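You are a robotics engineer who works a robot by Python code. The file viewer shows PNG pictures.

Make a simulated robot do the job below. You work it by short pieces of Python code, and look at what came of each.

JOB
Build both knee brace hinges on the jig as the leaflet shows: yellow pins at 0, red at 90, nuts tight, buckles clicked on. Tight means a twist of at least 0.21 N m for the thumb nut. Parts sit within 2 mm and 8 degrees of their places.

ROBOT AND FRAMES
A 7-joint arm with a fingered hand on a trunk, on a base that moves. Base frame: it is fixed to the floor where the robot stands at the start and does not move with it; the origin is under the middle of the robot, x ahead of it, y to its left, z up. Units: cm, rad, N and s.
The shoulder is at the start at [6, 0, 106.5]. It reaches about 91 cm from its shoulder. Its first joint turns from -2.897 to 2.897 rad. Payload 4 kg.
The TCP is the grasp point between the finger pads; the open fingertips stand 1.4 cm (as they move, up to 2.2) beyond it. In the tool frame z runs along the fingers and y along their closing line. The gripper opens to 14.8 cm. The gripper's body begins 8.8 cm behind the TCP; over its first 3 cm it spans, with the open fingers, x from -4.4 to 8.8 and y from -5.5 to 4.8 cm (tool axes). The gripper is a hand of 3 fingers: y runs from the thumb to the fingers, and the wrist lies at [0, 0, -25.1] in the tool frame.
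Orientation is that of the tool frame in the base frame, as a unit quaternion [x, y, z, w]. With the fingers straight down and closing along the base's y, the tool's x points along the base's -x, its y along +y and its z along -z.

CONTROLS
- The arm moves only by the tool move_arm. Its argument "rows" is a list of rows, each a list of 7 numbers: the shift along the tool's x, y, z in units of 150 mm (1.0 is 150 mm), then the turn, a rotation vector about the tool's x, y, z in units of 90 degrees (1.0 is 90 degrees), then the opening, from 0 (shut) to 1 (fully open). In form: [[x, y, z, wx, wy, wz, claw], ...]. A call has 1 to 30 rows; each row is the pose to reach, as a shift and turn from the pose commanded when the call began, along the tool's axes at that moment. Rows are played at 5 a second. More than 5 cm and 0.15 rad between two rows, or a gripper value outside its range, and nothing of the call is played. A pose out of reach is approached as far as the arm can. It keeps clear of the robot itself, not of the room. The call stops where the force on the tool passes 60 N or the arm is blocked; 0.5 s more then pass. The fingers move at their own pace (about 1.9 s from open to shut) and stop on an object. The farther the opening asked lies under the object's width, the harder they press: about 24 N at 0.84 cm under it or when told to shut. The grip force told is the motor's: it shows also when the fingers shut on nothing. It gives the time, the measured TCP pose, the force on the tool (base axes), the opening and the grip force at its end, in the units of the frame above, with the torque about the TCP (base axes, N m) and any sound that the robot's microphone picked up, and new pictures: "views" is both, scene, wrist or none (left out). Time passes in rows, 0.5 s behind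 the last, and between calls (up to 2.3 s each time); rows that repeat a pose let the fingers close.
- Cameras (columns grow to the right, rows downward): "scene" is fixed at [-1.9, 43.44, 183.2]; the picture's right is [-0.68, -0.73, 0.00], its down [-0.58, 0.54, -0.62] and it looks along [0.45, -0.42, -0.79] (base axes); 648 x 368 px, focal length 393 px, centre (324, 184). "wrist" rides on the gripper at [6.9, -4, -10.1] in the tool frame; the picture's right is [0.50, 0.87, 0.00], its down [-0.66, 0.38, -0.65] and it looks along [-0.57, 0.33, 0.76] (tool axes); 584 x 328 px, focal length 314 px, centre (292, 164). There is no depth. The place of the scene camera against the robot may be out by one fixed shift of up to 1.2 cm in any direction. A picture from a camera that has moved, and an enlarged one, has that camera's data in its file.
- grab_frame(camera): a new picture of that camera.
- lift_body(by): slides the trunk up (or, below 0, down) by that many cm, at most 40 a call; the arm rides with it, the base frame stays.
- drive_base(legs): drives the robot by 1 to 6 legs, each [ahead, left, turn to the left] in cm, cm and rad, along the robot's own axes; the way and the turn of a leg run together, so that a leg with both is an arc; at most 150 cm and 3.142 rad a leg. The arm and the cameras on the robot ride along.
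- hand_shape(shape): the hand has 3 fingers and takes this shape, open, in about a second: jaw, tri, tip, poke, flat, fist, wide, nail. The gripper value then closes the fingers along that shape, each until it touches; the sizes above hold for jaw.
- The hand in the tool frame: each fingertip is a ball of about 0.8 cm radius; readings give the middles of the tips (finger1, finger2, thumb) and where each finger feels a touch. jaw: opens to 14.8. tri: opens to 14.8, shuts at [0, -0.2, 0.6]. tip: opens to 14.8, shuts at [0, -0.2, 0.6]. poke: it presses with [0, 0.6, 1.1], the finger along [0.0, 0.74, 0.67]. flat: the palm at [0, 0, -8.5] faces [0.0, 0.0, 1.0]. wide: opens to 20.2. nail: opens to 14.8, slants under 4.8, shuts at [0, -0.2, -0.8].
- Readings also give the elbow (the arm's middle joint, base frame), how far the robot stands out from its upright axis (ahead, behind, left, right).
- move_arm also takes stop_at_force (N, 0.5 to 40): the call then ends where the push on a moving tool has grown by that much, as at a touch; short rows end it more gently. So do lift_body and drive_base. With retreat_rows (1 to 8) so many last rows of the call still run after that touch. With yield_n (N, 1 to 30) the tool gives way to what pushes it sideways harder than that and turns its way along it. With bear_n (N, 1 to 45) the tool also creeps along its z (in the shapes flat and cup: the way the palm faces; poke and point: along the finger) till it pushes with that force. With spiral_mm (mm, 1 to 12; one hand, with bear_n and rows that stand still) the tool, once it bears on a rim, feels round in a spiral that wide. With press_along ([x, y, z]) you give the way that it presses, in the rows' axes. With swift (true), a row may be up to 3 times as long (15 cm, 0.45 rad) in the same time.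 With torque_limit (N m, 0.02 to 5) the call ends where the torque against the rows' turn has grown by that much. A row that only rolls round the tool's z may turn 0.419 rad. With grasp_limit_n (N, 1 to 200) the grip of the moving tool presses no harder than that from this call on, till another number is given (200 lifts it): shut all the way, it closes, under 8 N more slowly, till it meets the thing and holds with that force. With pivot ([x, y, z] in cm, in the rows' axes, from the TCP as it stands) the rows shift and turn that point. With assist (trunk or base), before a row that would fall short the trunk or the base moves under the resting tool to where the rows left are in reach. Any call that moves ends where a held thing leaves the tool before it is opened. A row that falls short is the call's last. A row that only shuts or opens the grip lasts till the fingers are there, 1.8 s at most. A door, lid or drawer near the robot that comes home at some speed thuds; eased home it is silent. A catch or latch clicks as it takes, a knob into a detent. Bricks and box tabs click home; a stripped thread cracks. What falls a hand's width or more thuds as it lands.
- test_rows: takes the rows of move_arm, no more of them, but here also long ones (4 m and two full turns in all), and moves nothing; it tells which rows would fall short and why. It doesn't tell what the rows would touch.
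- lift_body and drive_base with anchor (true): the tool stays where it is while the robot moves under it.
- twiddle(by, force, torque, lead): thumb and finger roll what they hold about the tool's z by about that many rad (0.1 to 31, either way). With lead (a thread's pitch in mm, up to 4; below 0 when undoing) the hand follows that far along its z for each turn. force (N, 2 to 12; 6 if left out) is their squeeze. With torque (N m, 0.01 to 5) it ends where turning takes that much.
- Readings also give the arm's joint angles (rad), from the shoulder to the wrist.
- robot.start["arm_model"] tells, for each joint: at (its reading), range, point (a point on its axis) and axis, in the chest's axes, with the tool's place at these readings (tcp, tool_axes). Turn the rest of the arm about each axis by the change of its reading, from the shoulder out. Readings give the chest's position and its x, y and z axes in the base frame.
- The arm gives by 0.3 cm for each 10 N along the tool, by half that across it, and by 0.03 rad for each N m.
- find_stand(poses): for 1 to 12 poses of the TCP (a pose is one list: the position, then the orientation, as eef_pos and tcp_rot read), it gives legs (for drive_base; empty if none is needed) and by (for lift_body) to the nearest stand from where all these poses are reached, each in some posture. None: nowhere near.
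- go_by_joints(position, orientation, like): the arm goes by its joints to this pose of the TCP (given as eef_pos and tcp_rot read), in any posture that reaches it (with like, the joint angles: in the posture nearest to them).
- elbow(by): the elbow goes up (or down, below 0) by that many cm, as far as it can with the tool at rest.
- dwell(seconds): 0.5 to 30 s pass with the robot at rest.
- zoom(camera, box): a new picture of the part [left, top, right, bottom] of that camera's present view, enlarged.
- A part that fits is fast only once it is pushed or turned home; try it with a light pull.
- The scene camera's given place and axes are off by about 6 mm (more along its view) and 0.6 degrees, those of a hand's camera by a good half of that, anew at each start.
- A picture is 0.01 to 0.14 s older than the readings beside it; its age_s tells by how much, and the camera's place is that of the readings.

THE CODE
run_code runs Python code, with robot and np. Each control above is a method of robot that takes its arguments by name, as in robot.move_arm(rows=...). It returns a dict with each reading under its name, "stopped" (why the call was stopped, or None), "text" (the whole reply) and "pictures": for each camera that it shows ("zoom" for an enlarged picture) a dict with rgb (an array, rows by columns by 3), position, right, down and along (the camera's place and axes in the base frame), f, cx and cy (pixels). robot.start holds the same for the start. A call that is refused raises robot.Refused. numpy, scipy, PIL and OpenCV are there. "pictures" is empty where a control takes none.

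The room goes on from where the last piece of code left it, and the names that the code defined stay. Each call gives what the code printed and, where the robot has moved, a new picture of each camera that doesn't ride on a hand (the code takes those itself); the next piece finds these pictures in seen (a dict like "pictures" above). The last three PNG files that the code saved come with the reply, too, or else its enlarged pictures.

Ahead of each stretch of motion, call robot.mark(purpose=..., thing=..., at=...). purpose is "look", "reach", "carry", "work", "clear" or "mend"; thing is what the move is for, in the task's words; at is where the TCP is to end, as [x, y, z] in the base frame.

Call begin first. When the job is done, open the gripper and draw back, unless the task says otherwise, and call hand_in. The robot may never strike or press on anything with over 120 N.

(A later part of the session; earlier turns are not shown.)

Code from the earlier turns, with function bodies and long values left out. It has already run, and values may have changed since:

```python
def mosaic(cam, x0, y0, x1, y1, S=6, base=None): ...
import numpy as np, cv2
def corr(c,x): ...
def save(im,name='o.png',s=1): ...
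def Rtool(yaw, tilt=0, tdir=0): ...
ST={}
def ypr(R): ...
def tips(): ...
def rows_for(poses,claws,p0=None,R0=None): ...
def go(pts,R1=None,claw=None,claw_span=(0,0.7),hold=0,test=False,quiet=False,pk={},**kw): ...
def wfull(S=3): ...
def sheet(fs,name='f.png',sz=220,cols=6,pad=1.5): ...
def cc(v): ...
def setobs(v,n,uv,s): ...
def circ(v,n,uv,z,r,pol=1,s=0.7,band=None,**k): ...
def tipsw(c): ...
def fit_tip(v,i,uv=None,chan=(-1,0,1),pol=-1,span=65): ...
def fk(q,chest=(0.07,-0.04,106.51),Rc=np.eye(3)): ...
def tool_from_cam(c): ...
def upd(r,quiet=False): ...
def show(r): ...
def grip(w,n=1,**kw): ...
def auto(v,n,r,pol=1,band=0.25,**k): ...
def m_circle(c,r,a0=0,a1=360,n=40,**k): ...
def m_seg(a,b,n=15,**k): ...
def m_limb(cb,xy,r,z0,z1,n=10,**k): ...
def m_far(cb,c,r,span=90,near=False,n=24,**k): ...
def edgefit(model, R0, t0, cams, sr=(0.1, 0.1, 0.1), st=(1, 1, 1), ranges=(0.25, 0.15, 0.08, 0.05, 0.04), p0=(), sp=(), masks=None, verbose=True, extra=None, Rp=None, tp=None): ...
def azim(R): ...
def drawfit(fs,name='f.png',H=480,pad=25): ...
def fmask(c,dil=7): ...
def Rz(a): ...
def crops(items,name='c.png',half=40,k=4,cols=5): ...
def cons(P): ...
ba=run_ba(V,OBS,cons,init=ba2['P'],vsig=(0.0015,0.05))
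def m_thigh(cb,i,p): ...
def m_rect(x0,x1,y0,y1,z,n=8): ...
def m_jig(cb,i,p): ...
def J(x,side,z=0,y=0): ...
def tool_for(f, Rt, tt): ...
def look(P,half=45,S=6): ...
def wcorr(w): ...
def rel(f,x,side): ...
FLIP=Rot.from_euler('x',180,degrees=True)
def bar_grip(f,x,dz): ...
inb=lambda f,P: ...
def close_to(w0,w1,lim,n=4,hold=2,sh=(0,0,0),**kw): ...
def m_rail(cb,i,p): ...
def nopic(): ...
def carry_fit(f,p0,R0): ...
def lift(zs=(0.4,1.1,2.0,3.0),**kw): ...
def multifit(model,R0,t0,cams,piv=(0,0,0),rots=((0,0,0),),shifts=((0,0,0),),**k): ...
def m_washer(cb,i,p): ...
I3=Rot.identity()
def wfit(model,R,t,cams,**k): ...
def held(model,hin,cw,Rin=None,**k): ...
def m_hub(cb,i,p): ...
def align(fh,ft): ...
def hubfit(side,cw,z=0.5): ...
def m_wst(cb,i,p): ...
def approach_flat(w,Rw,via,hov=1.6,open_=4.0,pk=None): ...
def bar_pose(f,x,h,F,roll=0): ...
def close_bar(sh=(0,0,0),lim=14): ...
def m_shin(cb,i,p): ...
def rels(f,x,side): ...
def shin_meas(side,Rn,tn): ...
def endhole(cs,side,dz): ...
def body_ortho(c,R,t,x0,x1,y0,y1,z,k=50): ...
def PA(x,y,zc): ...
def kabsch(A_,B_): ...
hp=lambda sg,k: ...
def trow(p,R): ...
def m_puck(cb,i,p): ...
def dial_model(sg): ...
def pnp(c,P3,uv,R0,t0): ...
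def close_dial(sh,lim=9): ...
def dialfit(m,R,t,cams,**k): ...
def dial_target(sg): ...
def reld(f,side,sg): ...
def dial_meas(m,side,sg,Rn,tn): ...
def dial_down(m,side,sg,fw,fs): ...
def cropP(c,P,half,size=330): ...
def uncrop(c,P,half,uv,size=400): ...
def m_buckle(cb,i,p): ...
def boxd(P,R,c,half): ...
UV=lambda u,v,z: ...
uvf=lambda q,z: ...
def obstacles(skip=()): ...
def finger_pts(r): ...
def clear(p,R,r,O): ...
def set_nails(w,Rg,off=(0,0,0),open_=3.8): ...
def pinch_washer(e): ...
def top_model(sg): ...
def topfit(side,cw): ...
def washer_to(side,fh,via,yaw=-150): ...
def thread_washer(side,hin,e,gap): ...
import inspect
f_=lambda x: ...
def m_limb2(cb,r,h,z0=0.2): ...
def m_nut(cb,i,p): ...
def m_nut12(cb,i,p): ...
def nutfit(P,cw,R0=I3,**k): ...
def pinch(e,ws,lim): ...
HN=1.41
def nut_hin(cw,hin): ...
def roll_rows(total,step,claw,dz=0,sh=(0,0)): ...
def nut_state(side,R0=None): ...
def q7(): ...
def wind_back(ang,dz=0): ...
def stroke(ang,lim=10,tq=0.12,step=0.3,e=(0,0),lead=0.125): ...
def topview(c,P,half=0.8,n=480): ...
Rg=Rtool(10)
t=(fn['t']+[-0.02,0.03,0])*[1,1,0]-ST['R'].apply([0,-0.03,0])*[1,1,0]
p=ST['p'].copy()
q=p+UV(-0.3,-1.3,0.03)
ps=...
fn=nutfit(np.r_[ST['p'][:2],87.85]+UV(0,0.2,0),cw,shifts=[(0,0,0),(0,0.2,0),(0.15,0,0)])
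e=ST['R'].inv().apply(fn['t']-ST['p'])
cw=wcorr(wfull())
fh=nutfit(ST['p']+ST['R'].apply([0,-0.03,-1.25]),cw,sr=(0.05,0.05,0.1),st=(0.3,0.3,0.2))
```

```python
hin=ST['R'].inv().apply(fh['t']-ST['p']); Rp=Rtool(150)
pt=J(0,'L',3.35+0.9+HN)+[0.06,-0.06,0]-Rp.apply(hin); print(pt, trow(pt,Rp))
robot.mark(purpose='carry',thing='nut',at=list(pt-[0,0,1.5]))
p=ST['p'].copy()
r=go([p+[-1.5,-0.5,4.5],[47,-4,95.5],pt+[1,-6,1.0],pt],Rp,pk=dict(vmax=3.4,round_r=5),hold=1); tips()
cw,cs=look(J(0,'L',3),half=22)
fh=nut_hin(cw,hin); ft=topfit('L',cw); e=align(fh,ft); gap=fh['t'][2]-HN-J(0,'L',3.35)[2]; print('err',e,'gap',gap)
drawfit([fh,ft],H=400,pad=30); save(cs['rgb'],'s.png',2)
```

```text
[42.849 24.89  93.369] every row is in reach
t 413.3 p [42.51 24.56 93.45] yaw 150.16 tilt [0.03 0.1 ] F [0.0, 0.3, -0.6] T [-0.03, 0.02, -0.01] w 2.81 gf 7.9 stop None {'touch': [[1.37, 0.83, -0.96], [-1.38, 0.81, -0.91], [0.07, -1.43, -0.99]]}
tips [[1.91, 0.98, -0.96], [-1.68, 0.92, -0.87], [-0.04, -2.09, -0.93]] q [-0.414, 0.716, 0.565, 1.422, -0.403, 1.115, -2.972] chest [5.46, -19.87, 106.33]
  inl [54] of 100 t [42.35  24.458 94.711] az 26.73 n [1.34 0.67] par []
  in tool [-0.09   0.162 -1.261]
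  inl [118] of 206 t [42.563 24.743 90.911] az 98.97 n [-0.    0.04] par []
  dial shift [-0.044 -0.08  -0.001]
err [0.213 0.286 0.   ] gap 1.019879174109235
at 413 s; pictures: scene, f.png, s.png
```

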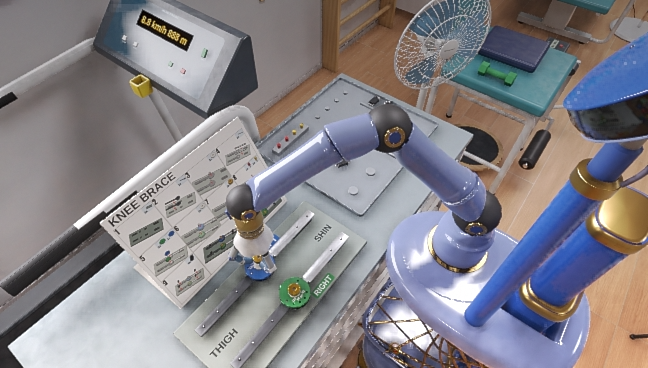

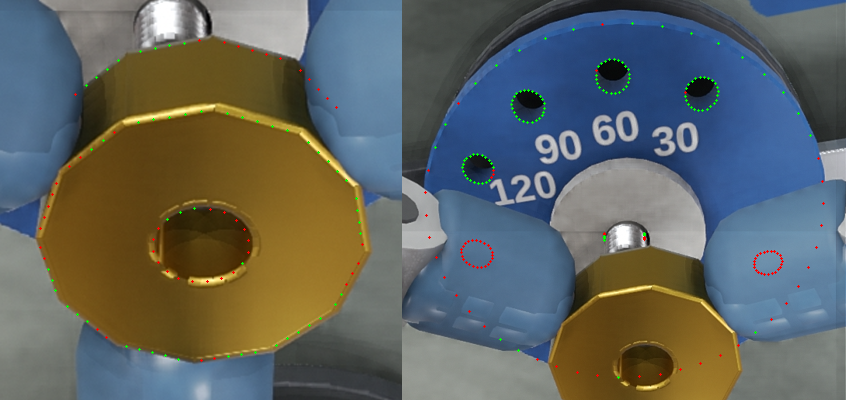

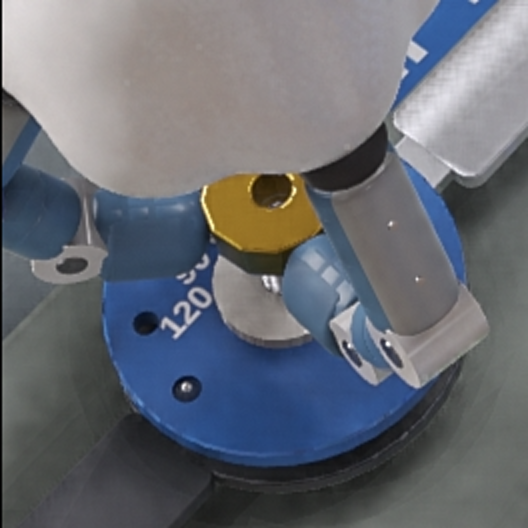

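```python
r=go(ST['p']+e*0.92+[0,0,-(gap-0.2)],ST['R'],pk=dict(vmax=0.4))
cw=wcorr(wfull()); fh=nut_hin(cw,hin); ft=topfit('L',cw); e=align(fh,ft); gap=fh['t'][2]-HN-J(0,'L',3.35)[2]; print('err',e,'gap',gap)
if np.linalg.norm(e)<0.16:
    p=ST['p'].copy(); r=go([p+e*0.7+[0,0,-0.1],p+e*0.7+[0,0,-gap-0.9]],ST['R'],pk=dict(vmax=0.25,round_r=0.05),stop_at_force=3.5); tips()
    cw=wcorr(wfull()); fh=nut_hin(cw,hin); ft=topfit('L',cw); print('err',align(fh,ft),'nut bottom vs bolt top',fh['t'][2]-HN-J(0,'L',3.35)[2])
drawfit([fh,ft],H=400,pad=30)
```

```text
t 414.5 p [42.87 24.91 92.55] yaw 150.12 tilt [0.08 0.09] F [-0.1, 0.5, -0.9] T [-0.04, 0.0, 0.0] w 2.81 gf 7.8 stop None {'touch': [[1.43, 0.81, -1.06], [-1.33, 0.77, -0.88], [0.07, -1.44, -1.02]]}
  inl [49] of 100 t [42.703 24.781 93.799] az -3.32 n [ 1.79 -0.17] par []
  in tool [-0.081  0.188 -1.245]
  inl [100] of 206 t [42.729 24.776 90.911] az 98.99 n [-0.05  0.04] par []
  dial shift [ 0.121 -0.047 -0.001]
err [ 0.026 -0.004  0.   ] gap 0.10756701341473729
t 416.1 p [42.9  25.06 92.07] yaw 150.13 tilt [0.09 0.18] F [-0.1, 0.8, 1.0] T [0.03, 0.01, 0.02] w 2.86 gf 8.0 stop stopped in row 5: the force on the tool changed by as much as was asked; the commanded pose now lies on the row's line, as far along as the tool got {'touch': [[1.39, 0.79, -0.97], [-1.34, 0.8, -0.86], [0.08, -1.41, -0.97]], 'stopped in row 5': "the force on the tool changed by as much as was asked; the commanded pose now lies on the row's line, as far along as the tool got"}
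tips [[1.91, 0.98, -0.96], [-1.68, 0.92, -0.87], [-0.04, -2.09, -0.93]] q [-0.4, 0.761, 0.599, 1.412, -0.449, 1.105, -2.946] chest [5.45, -19.88, 106.41]
  inl [51] of 100 t [42.686 24.941 93.32 ] az -1.97 n [1.42 0.98] par []
  in tool [-0.131  0.204 -1.251]
  inl [98] of 206 t [42.685 24.801 90.91 ] az 98.99 n [-0.13  0.02] par []
  dial shift [ 0.078 -0.023 -0.001]
err [-0.001 -0.14   0.   ] nut bottom vs bolt top -0.3717157358670562
at 416 s; pictures: scene, f.png
```

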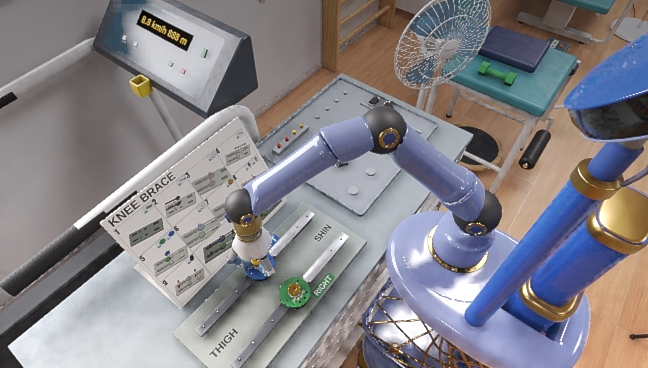

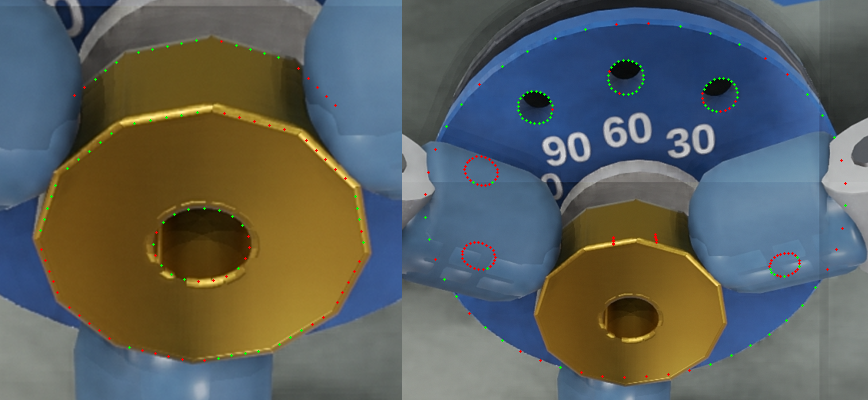

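```python
robot.mark(purpose='work',thing='nut',at=list(ST['p']-[0,0,0.7]))
sh=ST['R'].inv().apply([0,-0.11,0])
rows=[[sh[0]/15,sh[1]/15]+r_[2:] for r_ in roll_rows(np.radians(355),0.3,0)]
z0=fh['t'][2]
r=upd(robot.move_arm(rows=rows,pivot=[-0.08,0.18,0],bear_n=2.5,torque_limit=0.12)); tips()
cw=wcorr(wfull()); fh=nut_hin(cw,hin); ft=topfit('L',cw); print('err',align(fh,ft),'nut bottom vs bolt top',fh['t'][2]-HN-J(0,'L',3.35)[2])
drawfit([fh,ft],H=400,pad=30)
```

```text
t 420.8 p [42.77 24.87 91.53] yaw 154.89 tilt [ 0.2  -0.06] F [-1.1, 1.2, 1.1] T [0.02, 0.02, 0.0] w 2.86 gf 7.8 stop None {'touch': [[1.35, 0.79, -0.96], [-1.33, 0.82, -0.86], [-0.01, -1.33, -1.03]]}
tips [[1.91, 0.98, -0.96], [-1.91, 0.91, -0.93], [-0.04, -2.09, -0.93]] q [-1.208, 0.794, -0.695, 1.424, 0.529, 1.114, 2.609] chest [5.43, -19.86, 106.41]
  inl [47] of 100 t [42.503 24.787 92.788] az 5.07 n [1.25 0.97] par []
  in tool [-0.205  0.187 -1.26 ]
  inl [113] of 206 t [42.788 24.801 90.91 ] az 98.55 n [-0.11  0.04] par []
  dial shift [ 0.18  -0.023 -0.001]
err [0.285 0.014 0.   ] nut bottom vs bolt top -0.9034491235964168
at 421 s; pictures: scene, f.png
```

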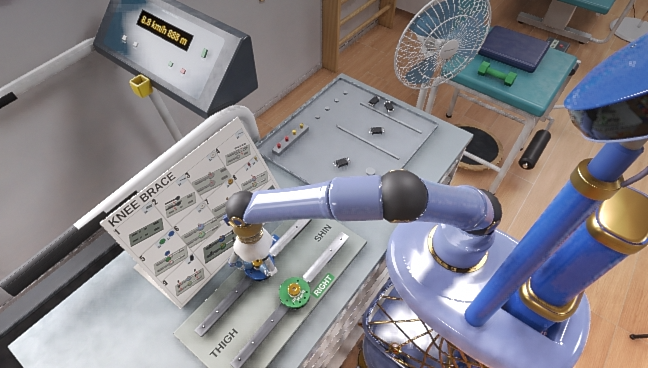

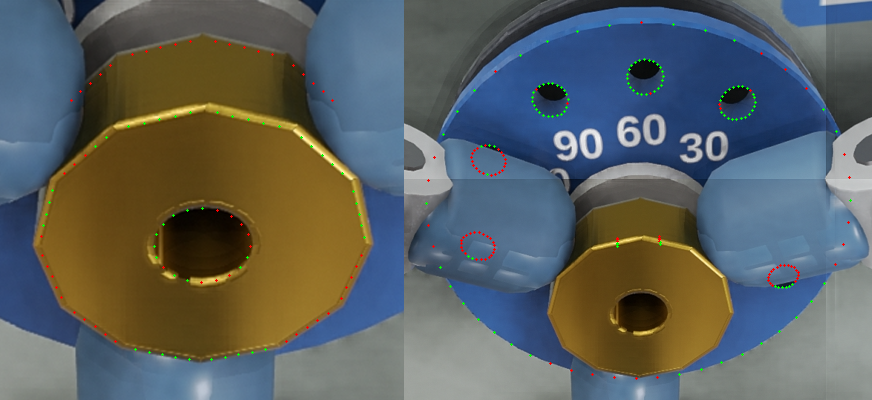

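```python
fl0,ft=nut_state('L')
r=wind_back(np.radians(355)); 
fl,ft=nut_state('L'); e=ST['R'].inv().apply(fl['t']-ST['p']); print(e,q7())
drawfit([fl0,fl],H=400,pad=100)
```

```text
inl [114] of 206 t [42.787 24.801 90.91 ] az 98.54 n [-0.1   0.02] par []
  dial shift [ 0.18  -0.022 -0.001]
  inl [29] of 100 t [42.81  24.821 93.113] az 5.32 n [0.05 0.01] par []
  nut top over dial 2.202 az 5.3
t 425.5 p [42.8  24.81 91.57] yaw 150.39 tilt [ 0.22 -0.07] F [0.8, 0.2, 0.7] T [-0.03, 0.0, -0.01] w 3.69 gf 0.1 stop None 
  inl [98] of 206 t [42.702 24.796 90.914] az 98.63 n [0.12 0.05] par []
  dial shift [ 0.095 -0.028  0.002]
  inl [32] of 100 t [42.69  24.797 93.143] az 5.91 n [ 0.02 -0.  ] par []
  nut top over dial 2.229 az 5.9
[-0.083  0.068 -1.569] -2.894
at 425 s; pictures: scene, f.png
```

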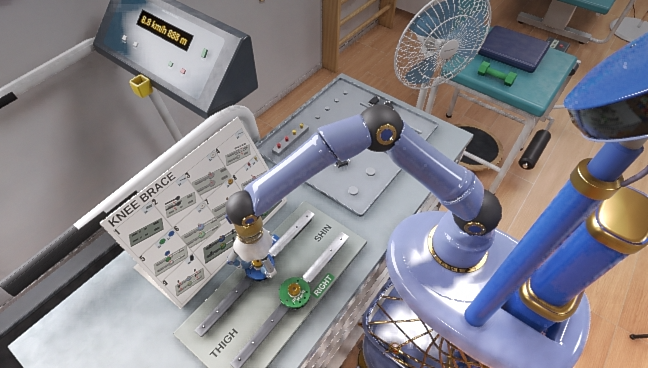

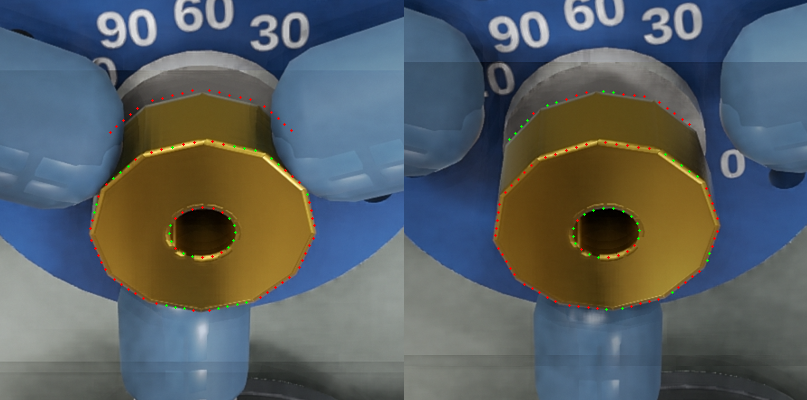

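```python
for k in range(3):
    r=stroke(np.radians(355),lim=10,tq=0.12,step=0.39,e=e[:2]*0.5)
    if r['stopped']: break
    r=wind_back(np.radians(355)); fl,ft=nut_state('L'); e=ST['R'].inv().apply(fl['t']-ST['p']); print(e,q7())
    if np.hypot(*e[:2])>0.3: break
fl2,ft=nut_state('L'); drawfit([fl2],H=400,pad=100)
```

```text
t 430.3 p [42.76 24.8  91.36] yaw 155.33 tilt [-0.35  0.15] F [-1.7, -1.1, -0.1] T [0.01, -0.01, 0.02] w 2.81 gf 10.0 stop None {'touch': [[1.2, 0.7, -1.02], [-1.3, 0.74, -1.02], [-0.09, -1.37, -0.97]]}
turned 355.05999999999995 q7 2.602
t 435.0 p [42.88 24.89 91.44] yaw 150.43 tilt [-0.23  0.06] F [-0.1, 0.3, 0.0] T [0.03, -0.01, 0.03] w 3.75 gf 0.1 stop None 
  inl [131] of 206 t [42.795 24.804 90.913] az 98.59 n [0.05 0.09] par []
  dial shift [ 0.188 -0.019  0.001]
  inl [34] of 100 t [42.768 24.821 92.988] az 2.17 n [0.02 0.01] par []
  nut top over dial 2.076 az 2.2
[-0.072  0.113 -1.546] -2.899
t 440.3 p [42.71 24.94 91.22] yaw 154.97 tilt [ 0.03 -0.07] F [-2.2, -2.9, 0.0] T [0.07, -0.03, -0.01] w 2.87 gf 9.7 stop None {'touch': [[1.18, 0.81, -1.09], [-1.22, 0.77, -1.07], [0.0, -1.39, -1.04]]}
turned 355.46000000000004 q7 2.608
t 445.1 p [42.76 24.81 91.27] yaw 150.43 tilt [0.28 0.01] F [-0.1, -0.4, -0.4] T [0.0, 0.03, 0.01] w 3.72 gf 0.1 stop None 
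  inl [96] of 206 t [42.73  24.847 90.915] az 98.71 n [0.15 0.08] par []
  dial shift [0.122 0.023 0.003]
  inl [30] of 100 t [42.72  24.848 92.899] az 7.52 n [0.02 0.  ] par []
  nut top over dial 1.984 az 7.5
[-0.05  -0.012 -1.633] -2.889
t 450.4 p [42.7  24.82 91.08] yaw 155.17 tilt [-0.    0.09] F [0.1, -1.7, -0.1] T [0.0, -0.03, 0.02] w 2.63 gf 9.5 stop None {'touch': [[1.19, 0.78, -0.89], [-1.25, 0.65, -0.89], [0.07, -1.4, -0.89]]}
turned 355.26 q7 2.609
t 455.1 p [42.82 24.88 91.18] yaw 150.48 tilt [0.27 0.04] F [-0.6, 0.6, -0.1] T [0.0, 0.0, 0.01] w 3.76 gf 0.1 stop None 
  inl [124] of 206 t [42.748 24.825 90.914] az 98.79 n [0.11 0.1 ] par []
  dial shift [0.14  0.002 0.003]
  inl [29] of 100 t [42.728 24.824 92.747] az 10.86 n [0.01 0.01] par []
  nut top over dial 1.832 az 10.9
[-0.047  0.094 -1.567] -2.896
  inl [125] of 206 t [42.748 24.825 90.914] az 98.79 n [0.11 0.09] par []
  dial shift [0.14  0.002 0.003]
  inl [29] of 100 t [42.741 24.826 92.761] az 15.68 n [0.02 0.02] par []
  nut top over dial 1.847 az 15.7
at 455 s; pictures: scene, f.png
```

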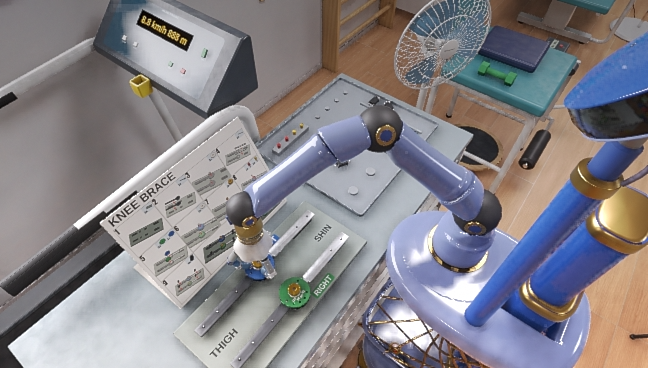

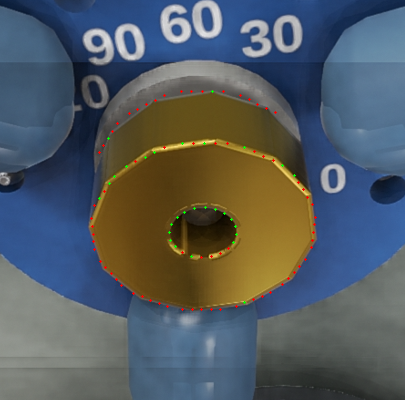

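```python
r=stroke(np.radians(345),lim=200,tq=0.15,step=0.235,e=e[:2]*0.5,lead=0.03); tips()
fl2,ft=nut_state('L'); drawfit([fl2],H=400,pad=100)
```

```text
t 460.8 p [42.74 24.86 90.96] yaw -91.14 tilt [-0.06  0.07] F [-0.4, 0.8, -0.4] T [-0.03, 0.01, 0.11] w 2.72 gf 24.1 stop stopped in row 23: the torque grew by the amount asked; the commanded pose is now the measured one {'touch': [[1.27, 0.63, -1.12], [-1.2, 1.04, -1.01], [-0.03, -1.43, -0.95]], 'stopped in row 23': 'the torque grew by the amount asked; the commanded pose is now the measured one'}
turned 241.62 q7 0.841
tips [[1.75, 0.8, -1.16], [-1.57, 1.19, -1.02], [0.02, -1.99, -0.98]] q [-0.937, 0.705, -0.251, 1.433, 0.192, 1.026, 0.841] chest [5.65, -20.02, 106.34]
  inl [113] of 206 t [42.656 24.876 90.91 ] az 98.59 n [-0.02 -0.14] par []
  dial shift [ 0.049  0.052 -0.002]
  inl [28] of 100 t [42.671 24.87  92.681] az 2.13 n [0.   0.01] par []
  nut top over dial 1.771 az 2.1
at 461 s; pictures: scene, f.png
```

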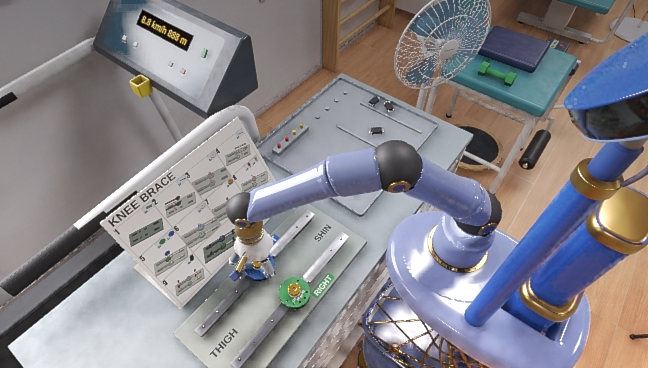

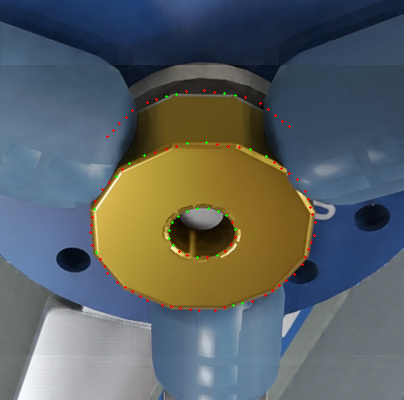

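```python
y1=ypr(ST['R'])[0]
r=upd(robot.move_arm(rows=roll_rows(1.5,0.1,0),torque_limit=0.2)); tips(); print('turned',(y1-ypr(ST['R'])[0])%360)
fl3,ft=nut_state('L'); drawfit([fl2,fl3],H=400,pad=100)
save(np.hstack([topview(f_['vis'][0][0],f_['t'],half=0.75) for f_ in (fl2,fl3)]),'a.png',1)
```

```text
t 462.6 p [42.8  24.79 90.93] yaw -112.23 tilt [-0.31 -0.07] F [0.0, -0.3, 0.5] T [-0.01, -0.01, 0.32] w 2.74 gf 24.6 stop stopped in row 5: the torque grew by the amount asked; the commanded pose is now the measured one {'touch': [[1.22, 0.73, -1.17], [-1.35, 0.8, -1.0], [0.0, -1.53, -0.94]], 'stopped in row 5': 'the torque grew by the amount asked; the commanded pose is now the measured one'}
tips [[1.7, 0.91, -1.07], [-1.61, 1.0, -1.04], [0.04, -1.96, -1.04]] q [-0.984, 0.717, -0.326, 1.428, 0.251, 1.04, 1.168] chest [5.66, -20.03, 106.34]
turned 21.090000000000003
  inl [101] of 206 t [42.737 24.854 90.91 ] az 98.52 n [-0.06 -0.15] par []
  dial shift [ 0.13   0.03  -0.002]
  inl [33] of 100 t [42.803 24.817 92.617] az -2.44 n [-0.01 -0.04] par []
  nut top over dial 1.707 az 27.6
at 463 s; pictures: scene, f.png, a.png
```

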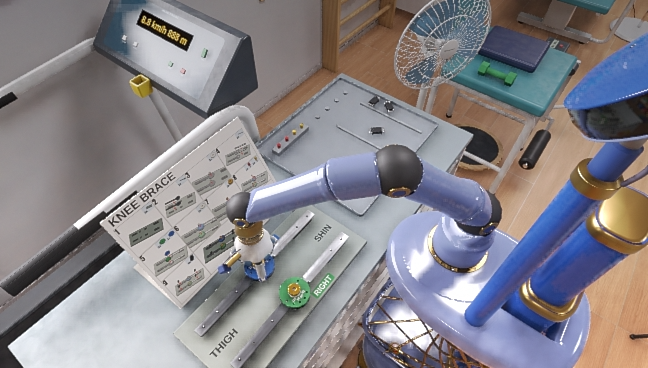

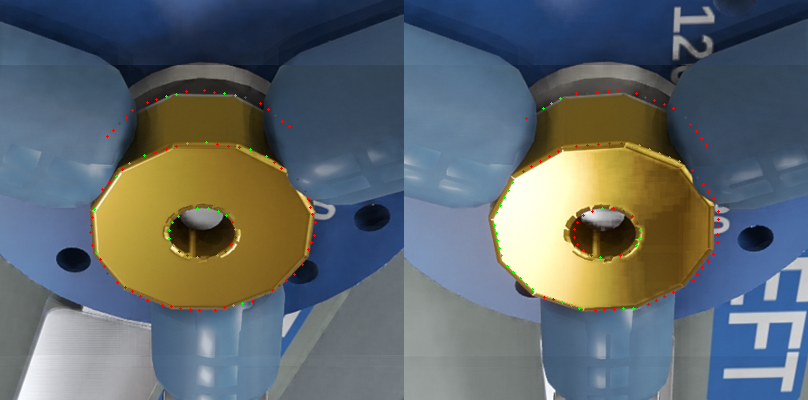

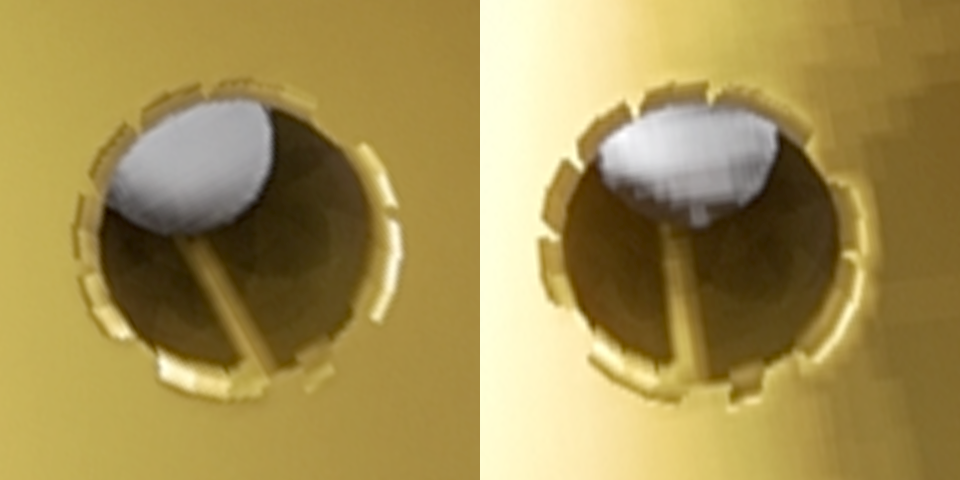

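```python
c2=corr(mosaic('scene',262,112,322,160,S=6),ba['xs'])
def m_head(cb,i,p):
    r_,h=p if len(p) else PP[:2]
    return [m_far(cb,[0,0,0],r_-0.02,80,n=20),m_far(cb,[0,0,-h],r_,70,near=True,n=14)]+m_limb2(cb,r_,h,0.15)
PP=np.array([0.5,1.55])
FP={}
for n_ in ('pR1','pR2','pY1','pY2'):
    FP[n_]=multifit(m_head,I3,np.r_[ba['P'][n_][:2],89.72]+[0.06,-0.25,0],[c2],sr=(1e-3,1e-3,1e-4),st=(0.4,0.4,0.005),p0=PP,sp=(0.05,0.15),ranges=(0.2,0.12,0.08,0.05))
    print(ba['P'][n_],trow(FP[n_]['t']-[0,0,1.4],Rtool(-80)),trow(FP[n_]['t']+[0,0,3],Rtool(-20)))
drawfit(list(FP.values()),H=350)
HO={}
for side,sg in (('L',-1),('R',1)):
    for k in ('0','90'):
        v=dial_target(sg).apply(hp(sg,k)); HO[side+k]=J(0,side,1.98)+v; print(side,k,HO[side+k],np.degrees(np.arctan2(v[1],v[0])),azim(dial_target(sg)))
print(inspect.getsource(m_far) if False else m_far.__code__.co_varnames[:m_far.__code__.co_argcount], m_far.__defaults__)
```

```text
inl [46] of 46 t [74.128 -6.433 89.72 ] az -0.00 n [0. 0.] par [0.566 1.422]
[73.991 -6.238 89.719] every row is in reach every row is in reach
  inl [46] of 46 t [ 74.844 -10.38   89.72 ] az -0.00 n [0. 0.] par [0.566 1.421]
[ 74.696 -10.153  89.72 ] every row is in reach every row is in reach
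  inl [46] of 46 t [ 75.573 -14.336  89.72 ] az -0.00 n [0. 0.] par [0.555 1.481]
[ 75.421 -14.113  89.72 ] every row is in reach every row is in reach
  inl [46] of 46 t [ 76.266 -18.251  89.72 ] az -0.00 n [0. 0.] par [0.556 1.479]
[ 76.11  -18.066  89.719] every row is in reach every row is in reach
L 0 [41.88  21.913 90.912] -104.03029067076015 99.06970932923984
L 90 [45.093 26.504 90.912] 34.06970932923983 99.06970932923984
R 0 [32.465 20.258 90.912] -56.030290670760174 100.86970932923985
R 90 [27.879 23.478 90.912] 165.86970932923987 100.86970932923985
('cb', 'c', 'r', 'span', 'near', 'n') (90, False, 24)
at 463 s; pictures: scene, f.png
```

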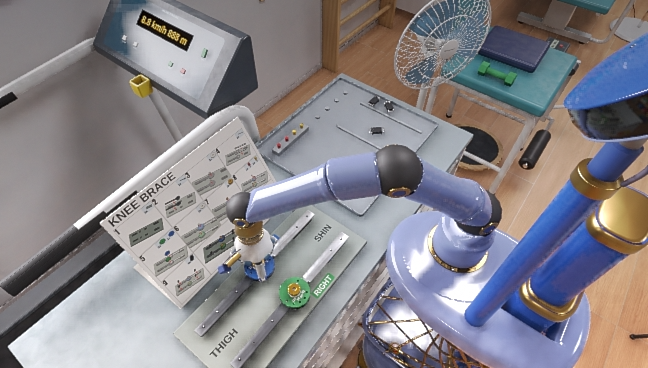

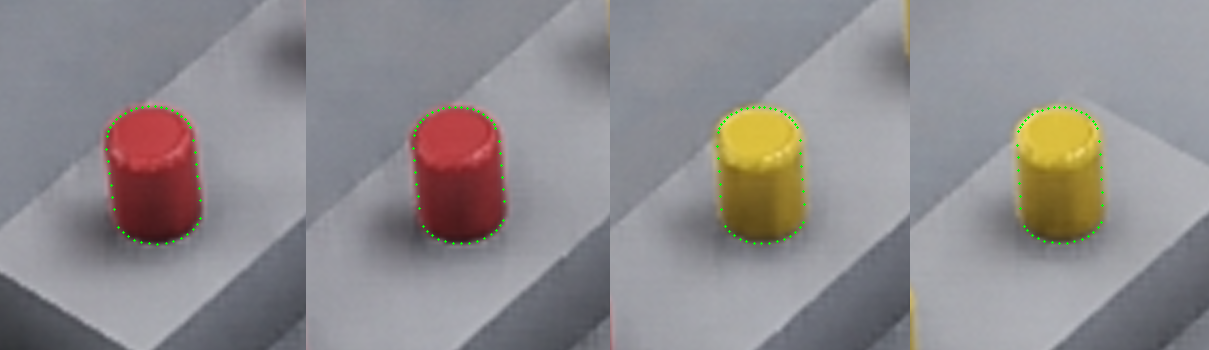

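```python
robot.mark(purpose='clear',thing='nut',at=list(ST['p']+[0,0,5]))
r=upd(robot.move_arm(rows=[[0,0,0,0,0,-0.03,3.2/14.8],[0,0,-0.1/15,0,0,-0.05,3.8/14.8]]),quiet=True); ST['claw']=3.8/14.8
PP=np.array([0.55,1.5])
def headfit(P,cw,**k):
    k.setdefault('st',(0.4,0.4,0.003)); k.setdefault('sr',(0.002,0.002,1e-4))
    return wfit(m_head,I3,P,[cw],shifts=[(0,0,0),(0.2,0,0),(-0.2,0,0),(0,0.2,0),(0,-0.2,0)],ranges=(0.2,0.12,0.06,0.04),**k)
def reach_pin(n_,yaw,thing,first,via):
    global Rg
    Rg=Rtool(yaw); P=FP[n_]['t']; p=ST['p'].copy()
    robot.mark(purpose='reach',thing=thing,at=list(np.r_[P[:2],88.35]))
    r=go([p+first]+via+[np.r_[P[:2],93.5]+[-1.5,0,0],np.r_[P[:2],90.3]],Rg,claw=2.2/14.8,claw_span=(0.25,0.7),pk=dict(vmax=4.0,round_r=3.0,rot_span=(0.1,0.9)),hold=1)
    cw=wcorr(wfull()); fn=headfit(P,cw); print(fn['t']-P, ST['R'].inv().apply(fn['t']-ST['p']))
    drawfit([fn],H=400,pad=150); return fn
fn=reach_pin('pR1',-80,'red pin',[0,0,5.5],[[46,-4,96]])
```

```text
t 467.8 p [74.28 -6.38 90.14] yaw -79.94 tilt [-0.06  0.05] F [0.5, -0.5, 0.3] T [0.0, 0.0, 0.0] w 2.14 gf 0.0 stop None 
  inl [26] of 46 t [74.169 -6.514 89.72 ] az 0.00 n [ 0.   -0.01] par []
[ 0.041 -0.081  0.   ] [-0.117 -0.134  0.42 ]
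at 468 s; pictures: scene, f.png
```

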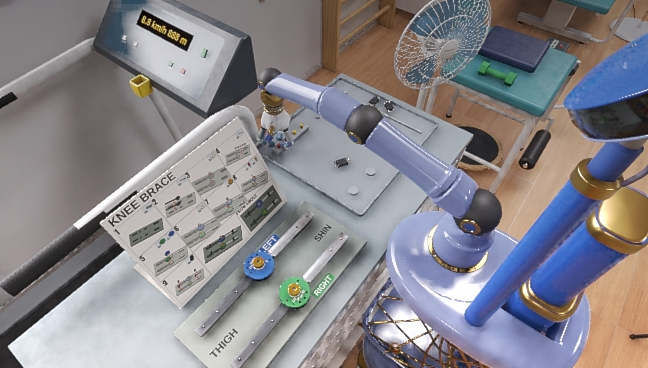

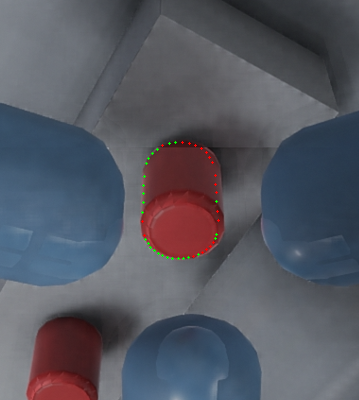

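```python
fn=headfit(fn['t'],fn['vis'][0][0],p0=PP,sp=(0.08,0.15)); PP=fn['p'].copy()
def take_pin(fn,zg=88.3):
    t=fn['t']*[1,1,0]-ST['R'].apply([0,-0.03,0])*[1,1,0]; t=ST['p']*[1,1,0]+0.85*(t-ST['p']*[1,1,0])
    r=go([t+[0,0,89.6],t+[0,0,zg]],Rg,pk=dict(vmax=0.6,round_r=0.2),stop_at_force=3); tips()
    cw=wcorr(wfull()); fn=headfit(fn['t'],cw); e=ST['R'].inv().apply(fn['t']-ST['p']); print(e)
    if abs(ST['p'][2]-zg)>0.25 or np.hypot(*e[:2])>0.3: drawfit([fn],H=400,pad=100); return None
    r=pinch(e*[1.2,1.2,1],[1.8,1.5,1.2,0.9,0.7,0.7,0,0],8)
    r=lift((0.3,0.7,1.2,1.8,2.4,3.0))
    cw=wcorr(wfull()); fh=headfit(ST['p']+ST['R'].apply([0,-0.03,e[2]]),cw,sr=(0.05,0.05,1e-4),st=(0.3,0.3,0.1)); print(ST['R'].inv().apply(fh['t']-ST['p']))
    drawfit([fn,fh],H=400,pad=100); return fh
fh=take_pin(fn)
z=robot.zoom(camera='wrist',box=[235,105,365,178])['pictures']['zoom']; save(z['rgb'],'b.png',2)
```

```text
inl [36] of 46 t [74.183 -6.459 89.72 ] az 0.00 n [ 0. -0.] par [0.594 1.413]
t 469.4 p [74.2  -6.27 88.38] yaw -79.99 tilt [-0.05  0.06] F [0.5, -0.7, 0.1] T [0.02, -0.01, 0.05] w 2.14 gf 0.0 stop None 
tips [[1.7, 0.88, -0.78], [-1.58, 0.88, -0.78], [0.05, -1.94, -0.79]] q [-0.124, 1.127, -0.3, 0.714, 0.281, 1.33, -0.079] chest [5.67, -20.03, 106.35]
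  inl [23] of 46 t [74.126 -6.461 89.721] az 0.00 n [ 0.01 -0.02] par []
[-0.171 -0.104 -1.336]
t 472.2 p [74.22 -6.5  88.38] yaw -79.93 tilt [-0.05  0.03] F [-0.3, -0.1, 0.3] T [0.0, 0.01, 0.01] w 1.03 gf 5.3 stop None {'mean force': [0.02, 0.06, -0.18], 'touch': [[0.49, 0.37, -0.85], [-0.47, 0.31, -0.9], [0.0, -0.55, -0.89]]}
tips [[0.99, 0.57, -0.88], [-0.98, 0.44, -0.87], [0.0, -1.13, -0.86]] q [-0.122, 1.121, -0.3, 0.724, 0.279, 1.326, -0.082] chest [5.67, -20.03, 106.35]
t 473.8 p [74.17 -6.49 91.29] yaw -79.98 tilt [-0.05  0.07] F [0.3, -1.0, 0.7] T [0.02, 0.0, -0.03] w 0.98 gf 6.8 stop None {'touch': [[0.53, 0.24, -0.93], [-0.47, 0.31, -0.91], [0.02, -0.56, -0.86]]}
tips [[0.99, 0.57, -0.88], [-0.99, 0.53, -0.9], [0.0, -1.13, -0.86]] q [-0.117, 1.098, -0.3, 0.675, 0.272, 1.395, -0.075] chest [5.68, -20.03, 106.35]
  inl [10] of 46 t [74.184 -6.549 92.636] az 0.01 n [ 0.6  -0.99] par []
[-0.058  0.006 -1.343]
at 474 s; pictures: scene, f.png, b.png
```

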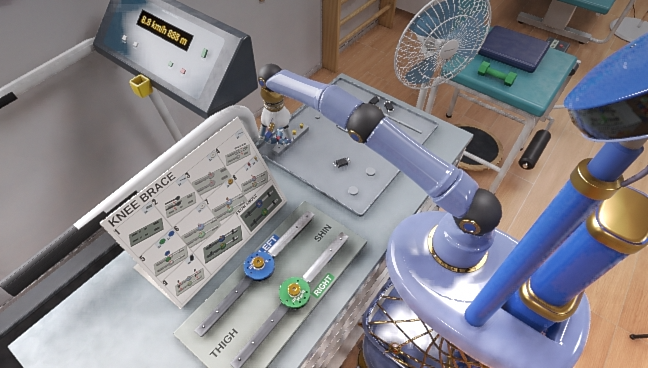

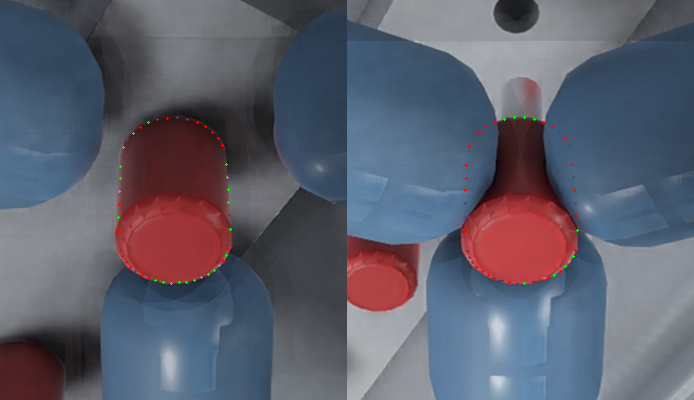

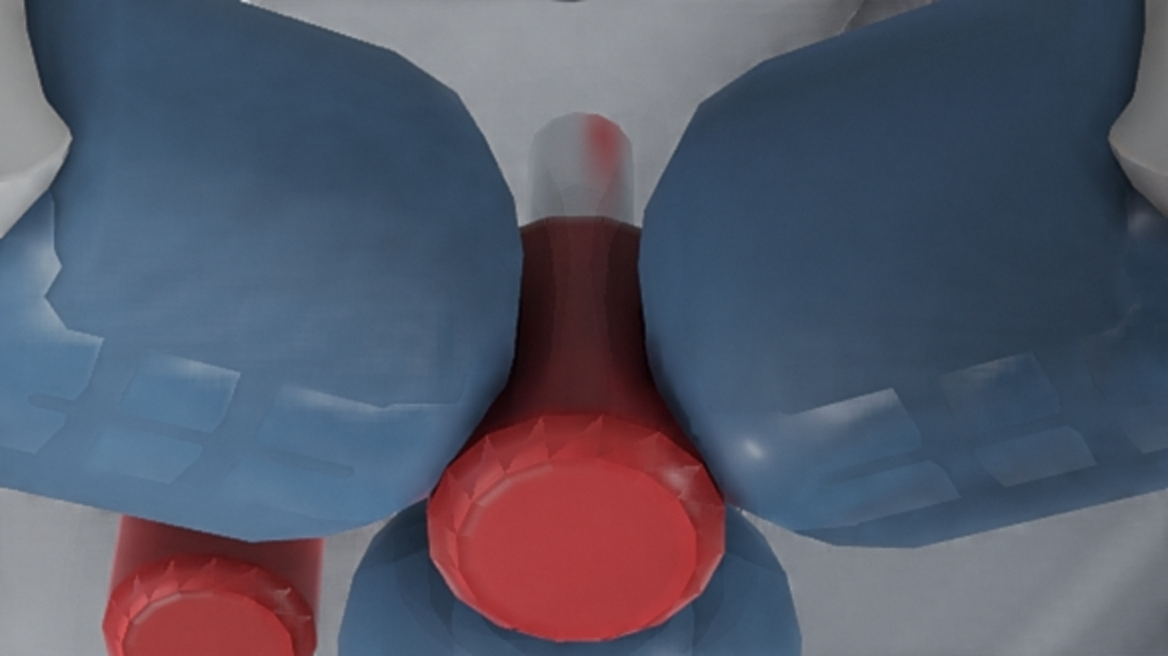

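```python
def m_pin(cb,i,p):
    L,rs=p if len(p) else PL
    out=[m_far(cb,[0,0,-0.08],0.585,85,n=20),m_circle([0,0,0],0.47,n=20),m_far(cb,[0,0,-1.5],0.58,25,near=True,n=6),m_far(cb,[0,0,-L],rs,70,near=True,n=12)]
    d=np.hypot(cb[0],cb[1]); a=np.arctan2(cb[1],cb[0]); da=np.arccos(rs/d)
    for s_ in (1,-1):
        q=np.array([rs*np.cos(a+s_*da),rs*np.sin(a+s_*da),0]); out.append(m_seg(q+[0,0,-2.2],q+[0,0,-L+0.05],8))
    return out
PL=np.array([2.7,0.25])
cw=wcorr(wfull(6))
fs=[]
for L in (2.5,2.7,2.9):
    f=multifit(m_pin,I3,fh['t'],[cw],sr=(0.02,0.02,1e-4),st=(0.1,0.1,0.05),p0=[L,0.25],sp=(0.3,0.03),ranges=(0.12,0.08,0.05,0.03,0.02)); fs.append(f)
    print(ST['R'].inv().apply(f['t']-ST['p']),ST['R'].inv().apply(f['t']+f['R'].apply([0,0,-f['p'][0]])-ST['p']))
def m_hole(cb,i,p): return [m_circle([0,0,0],p[0] if len(p) else 0.283,n=30)]
g=multifit(m_hole,I3,np.r_[fn['t'][:2],88.2],[cw],sr=(1e-3,1e-3,1e-4),st=(0.3,0.3,0.003),p0=[0.29],sp=(0.05,),ranges=(0.2,0.1,0.05,0.03)); print(ST['R'].inv().apply(g['t']-ST['p']))
drawfit(fs+[g],H=450,pad=40)
```

```text
inl [44] of 74 t [74.175 -6.546 92.713] az -0.00 n [-0.11 -1.28] par [2.782 0.26 ]
[-0.053 -0.003 -1.42 ] [0.003 0.015 1.362]
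  inl [44] of 74 t [74.175 -6.546 92.713] az -0.00 n [-0.12 -1.27] par [2.783 0.26 ]
[-0.053 -0.003 -1.42 ] [0.003 0.015 1.363]
  inl [44] of 74 t [74.175 -6.546 92.713] az -0.00 n [-0.13 -1.27] par [2.784 0.26 ]
[-0.053 -0.003 -1.42 ] [0.003 0.016 1.363]
  inl [30] of 30 t [74.071 -6.379 88.2  ] az 0.00 n [ 0. -0.] par [0.304]
[ 0.123 -0.073  3.093]
at 474 s; pictures: f.png
```

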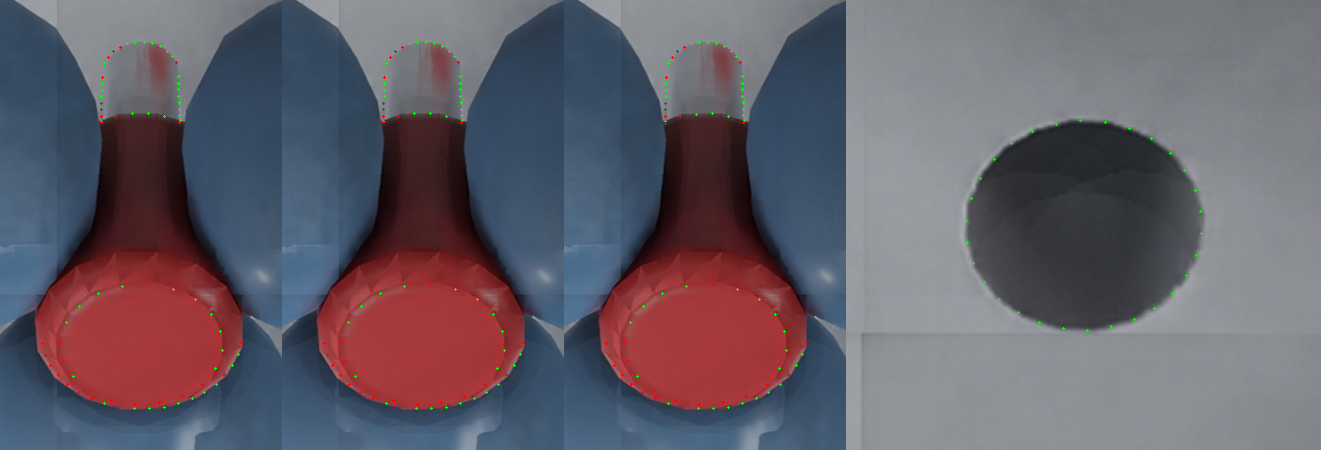

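```python
PL=np.array([2.78,0.26]); fh=fs[0]
def pinfit(cw,hin,Rin=I3):
    f=multifit(m_pin,ST['R']*FLIP*Rin,ST['p']+ST['R'].apply(hin),[cw],sr=(0.02,0.02,1e-4),st=(0.06,0.06,0.03),ranges=(0.12,0.08,0.05,0.03,0.02))
    f['tip']=f['t']+f['R'].apply([0,0,-PL[0]]); print('  top in tool',ST['R'].inv().apply(f['t']-ST['p']),'tip',ST['R'].inv().apply(f['tip']-ST['p'])); return f
def holefit(P,cw):
    return multifit(m_hole,I3,P,[cw],sr=(1e-3,1e-3,1e-4),st=(0.3,0.3,0.003),shifts=[(0,0,0),(0.15,0,0),(-0.15,0,0),(0,0.15,0),(0,-0.15,0)],ranges=(0.15,0.1,0.05,0.03))
BIAS=np.array([0.07,-0.04,0])
def pin_err(key,hin):
    cw=wcorr(wfull(6)); fp=pinfit(cw,hin); g=holefit(HO[key]+[0.1,0,0],cw)
    e=(g['t']-ST['R'].apply(BIAS)-fp['tip']); gap=-e[2]; e[2]=0; print('hole',g['t']-HO[key],'err',e,'in tool',ST['R'].inv().apply(e),'gap',gap); return fp,g,e,gap,cw
def pin_to(key,yaw,thing,via):
    Rp=Rtool(yaw); pt=HO[key]+[0.08,0,1.36+0.9]; p=ST['p'].copy()
    robot.mark(purpose='carry',thing=thing,at=list(HO[key]+[0,0,0.1]))
    r=go([p+[-1.5,0,3]]+via+[np.r_[pt[:2],96]+[0.3,-1,0],pt],Rp,pk=dict(vmax=3.6,round_r=2.5,rot_span=(0,0.85)),hold=1); tips()
hin=ST['R'].inv().apply(fh['t']-ST['p'])
pin_to('L90',-116,'red pin',[[46,-3,96.5]])
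fp,g,e,gap,cw=pin_err('L90',hin)
drawfit([fp,g],H=450,pad=40); save(cw['rgb'][200:1300,1100:2500],'c.png',0.6)
```

```text
t 478.0 p [44.99 26.39 93.08] yaw -115.76 tilt [ 0.15 -0.23] F [-1.0, -0.9, 0.7] T [-0.01, -0.02, 0.0] w 0.97 gf 7.9 stop None {'touch': [[0.5, 0.34, -0.98], [-0.48, 0.27, -0.87], [0.08, -0.65, -0.9]]}
tips [[0.99, 0.57, -0.88], [-1.01, 0.47, -0.92], [0.0, -1.13, -0.86]] q [-0.956, 0.771, -0.333, 1.262, 0.248, 1.15, 1.234] chest [5.66, -20.02, 106.36]
  inl [36] of 74 t [44.988 26.325 94.527] az 64.23 n [-0.39 -1.63] par []
  top in tool [-0.067  0.033 -1.444] tip [0.019 0.004 1.335]
  inl [23] of 30 t [45.18  26.449 90.912] az 0.00 n [-0.  0.] par []
hole [ 0.087 -0.055  0.   ] err [ 0.178 -0.036  0.   ] in tool [0.045 0.176 0.001] gap 0.8365286519678676
at 478 s; pictures: scene, f.png, c.png
```

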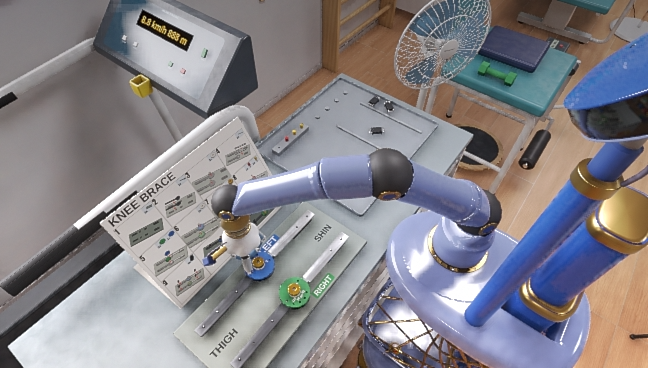

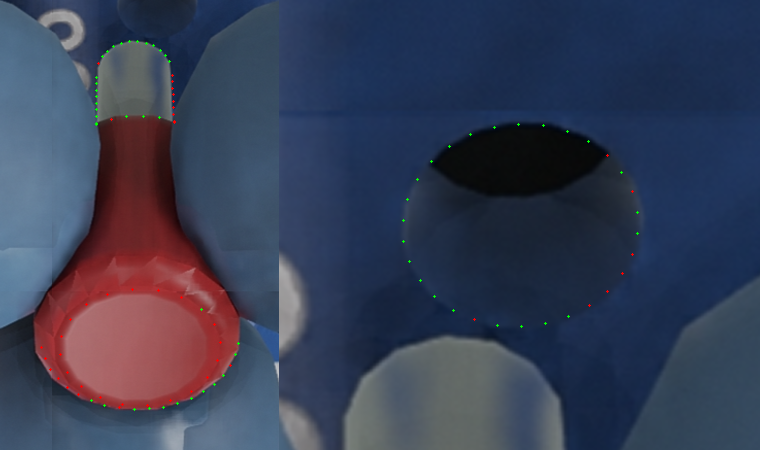

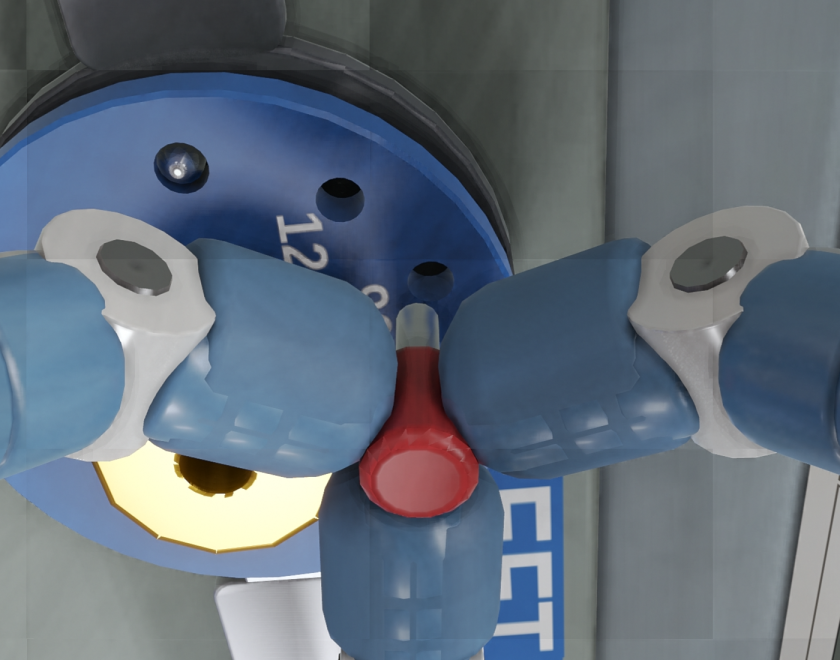

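```python
r=go(ST['p']+e*0.92+[0,0,-(gap-0.3)],ST['R'],pk=dict(vmax=0.3))
fp,g,e,gap,cw=pin_err('L90',hin)
drawfit([fp,g],H=450,pad=60)
```

```text
t 479.0 p [45.27 26.37 92.56] yaw -115.72 tilt [ 0.12 -0.16] F [-0.2, 0.0, 0.7] T [0.0, 0.01, -0.01] w 0.97 gf 8.1 stop None {'touch': [[0.64, 0.33, -0.82], [-0.53, 0.28, -0.95], [0.12, -0.62, -0.88]]}
  inl [33] of 74 t [45.285 26.306 93.992] az 64.27 n [ 0.16 -2.01] par []
  top in tool [-0.051  0.045 -1.428] tip [ 0.038 -0.013  1.35 ]
  inl [19] of 30 t [45.161 26.563 90.912] az 0.00 n [-0.  0.] par []
hole [0.068 0.059 0.   ] err [-0.11  0.08  0.  ] in tool [ 0.024 -0.134 -0.   ] gap 0.30183545865537553
at 479 s; pictures: scene, f.png
```

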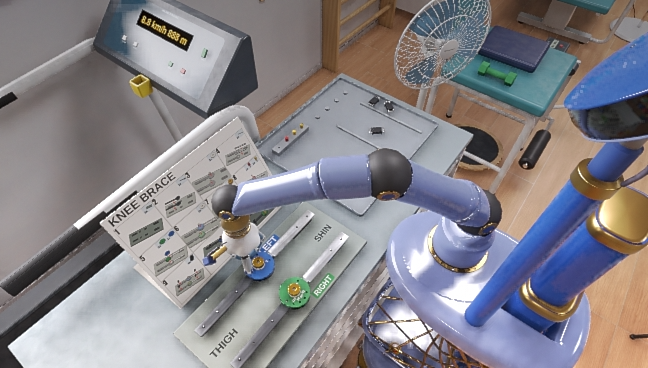

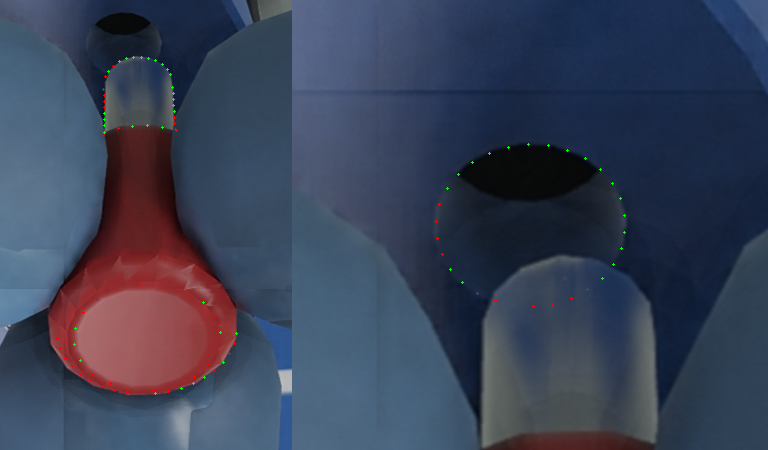

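```python
p=ST['p'].copy(); q=p+e*0.8
r=go([q+[0,0,-0.1],q+[0,0,-gap-1.6]],ST['R'],pk=dict(vmax=0.15,round_r=0.05),stop_at_force=3); tips()
fp,g,e,gap,cw=pin_err('L90',hin)
drawfit([fp,g],H=450,pad=60)
```

```text
t 482.1 p [45.21 26.48 90.85] yaw -115.73 tilt [ 0.19 -0.12] F [1.1, 0.2, 2.1] T [0.0, 0.02, 0.03] w 0.79 gf 8.3 stop None {'touch': [[0.48, 0.31, -0.23], [-0.49, 0.22, -0.16], [0.0, -0.63, -0.48]]}
tips [[0.99, 0.57, -0.88], [-0.93, 0.44, -0.98], [-0.06, -1.16, -0.96]] q [-0.949, 0.798, -0.325, 1.283, 0.255, 1.1, 1.225] chest [5.66, -20.03, 106.36]
  inl [20] of 74 t [45.205 26.424 92.293] az 64.27 n [ 0.75 -0.69] par []
  top in tool [-0.048  0.025 -1.445] tip [-0.033 -0.032  1.334]
  inl [10] of 30 t [45.209 26.17  90.912] az 0.00 n [ 0. -0.] par []
hole [ 0.117 -0.334 -0.   ] err [ 0.046 -0.367  0.   ] in tool [-0.311  0.201  0.001] gap -1.398697743863039
at 482 s; pictures: scene, f.png
```

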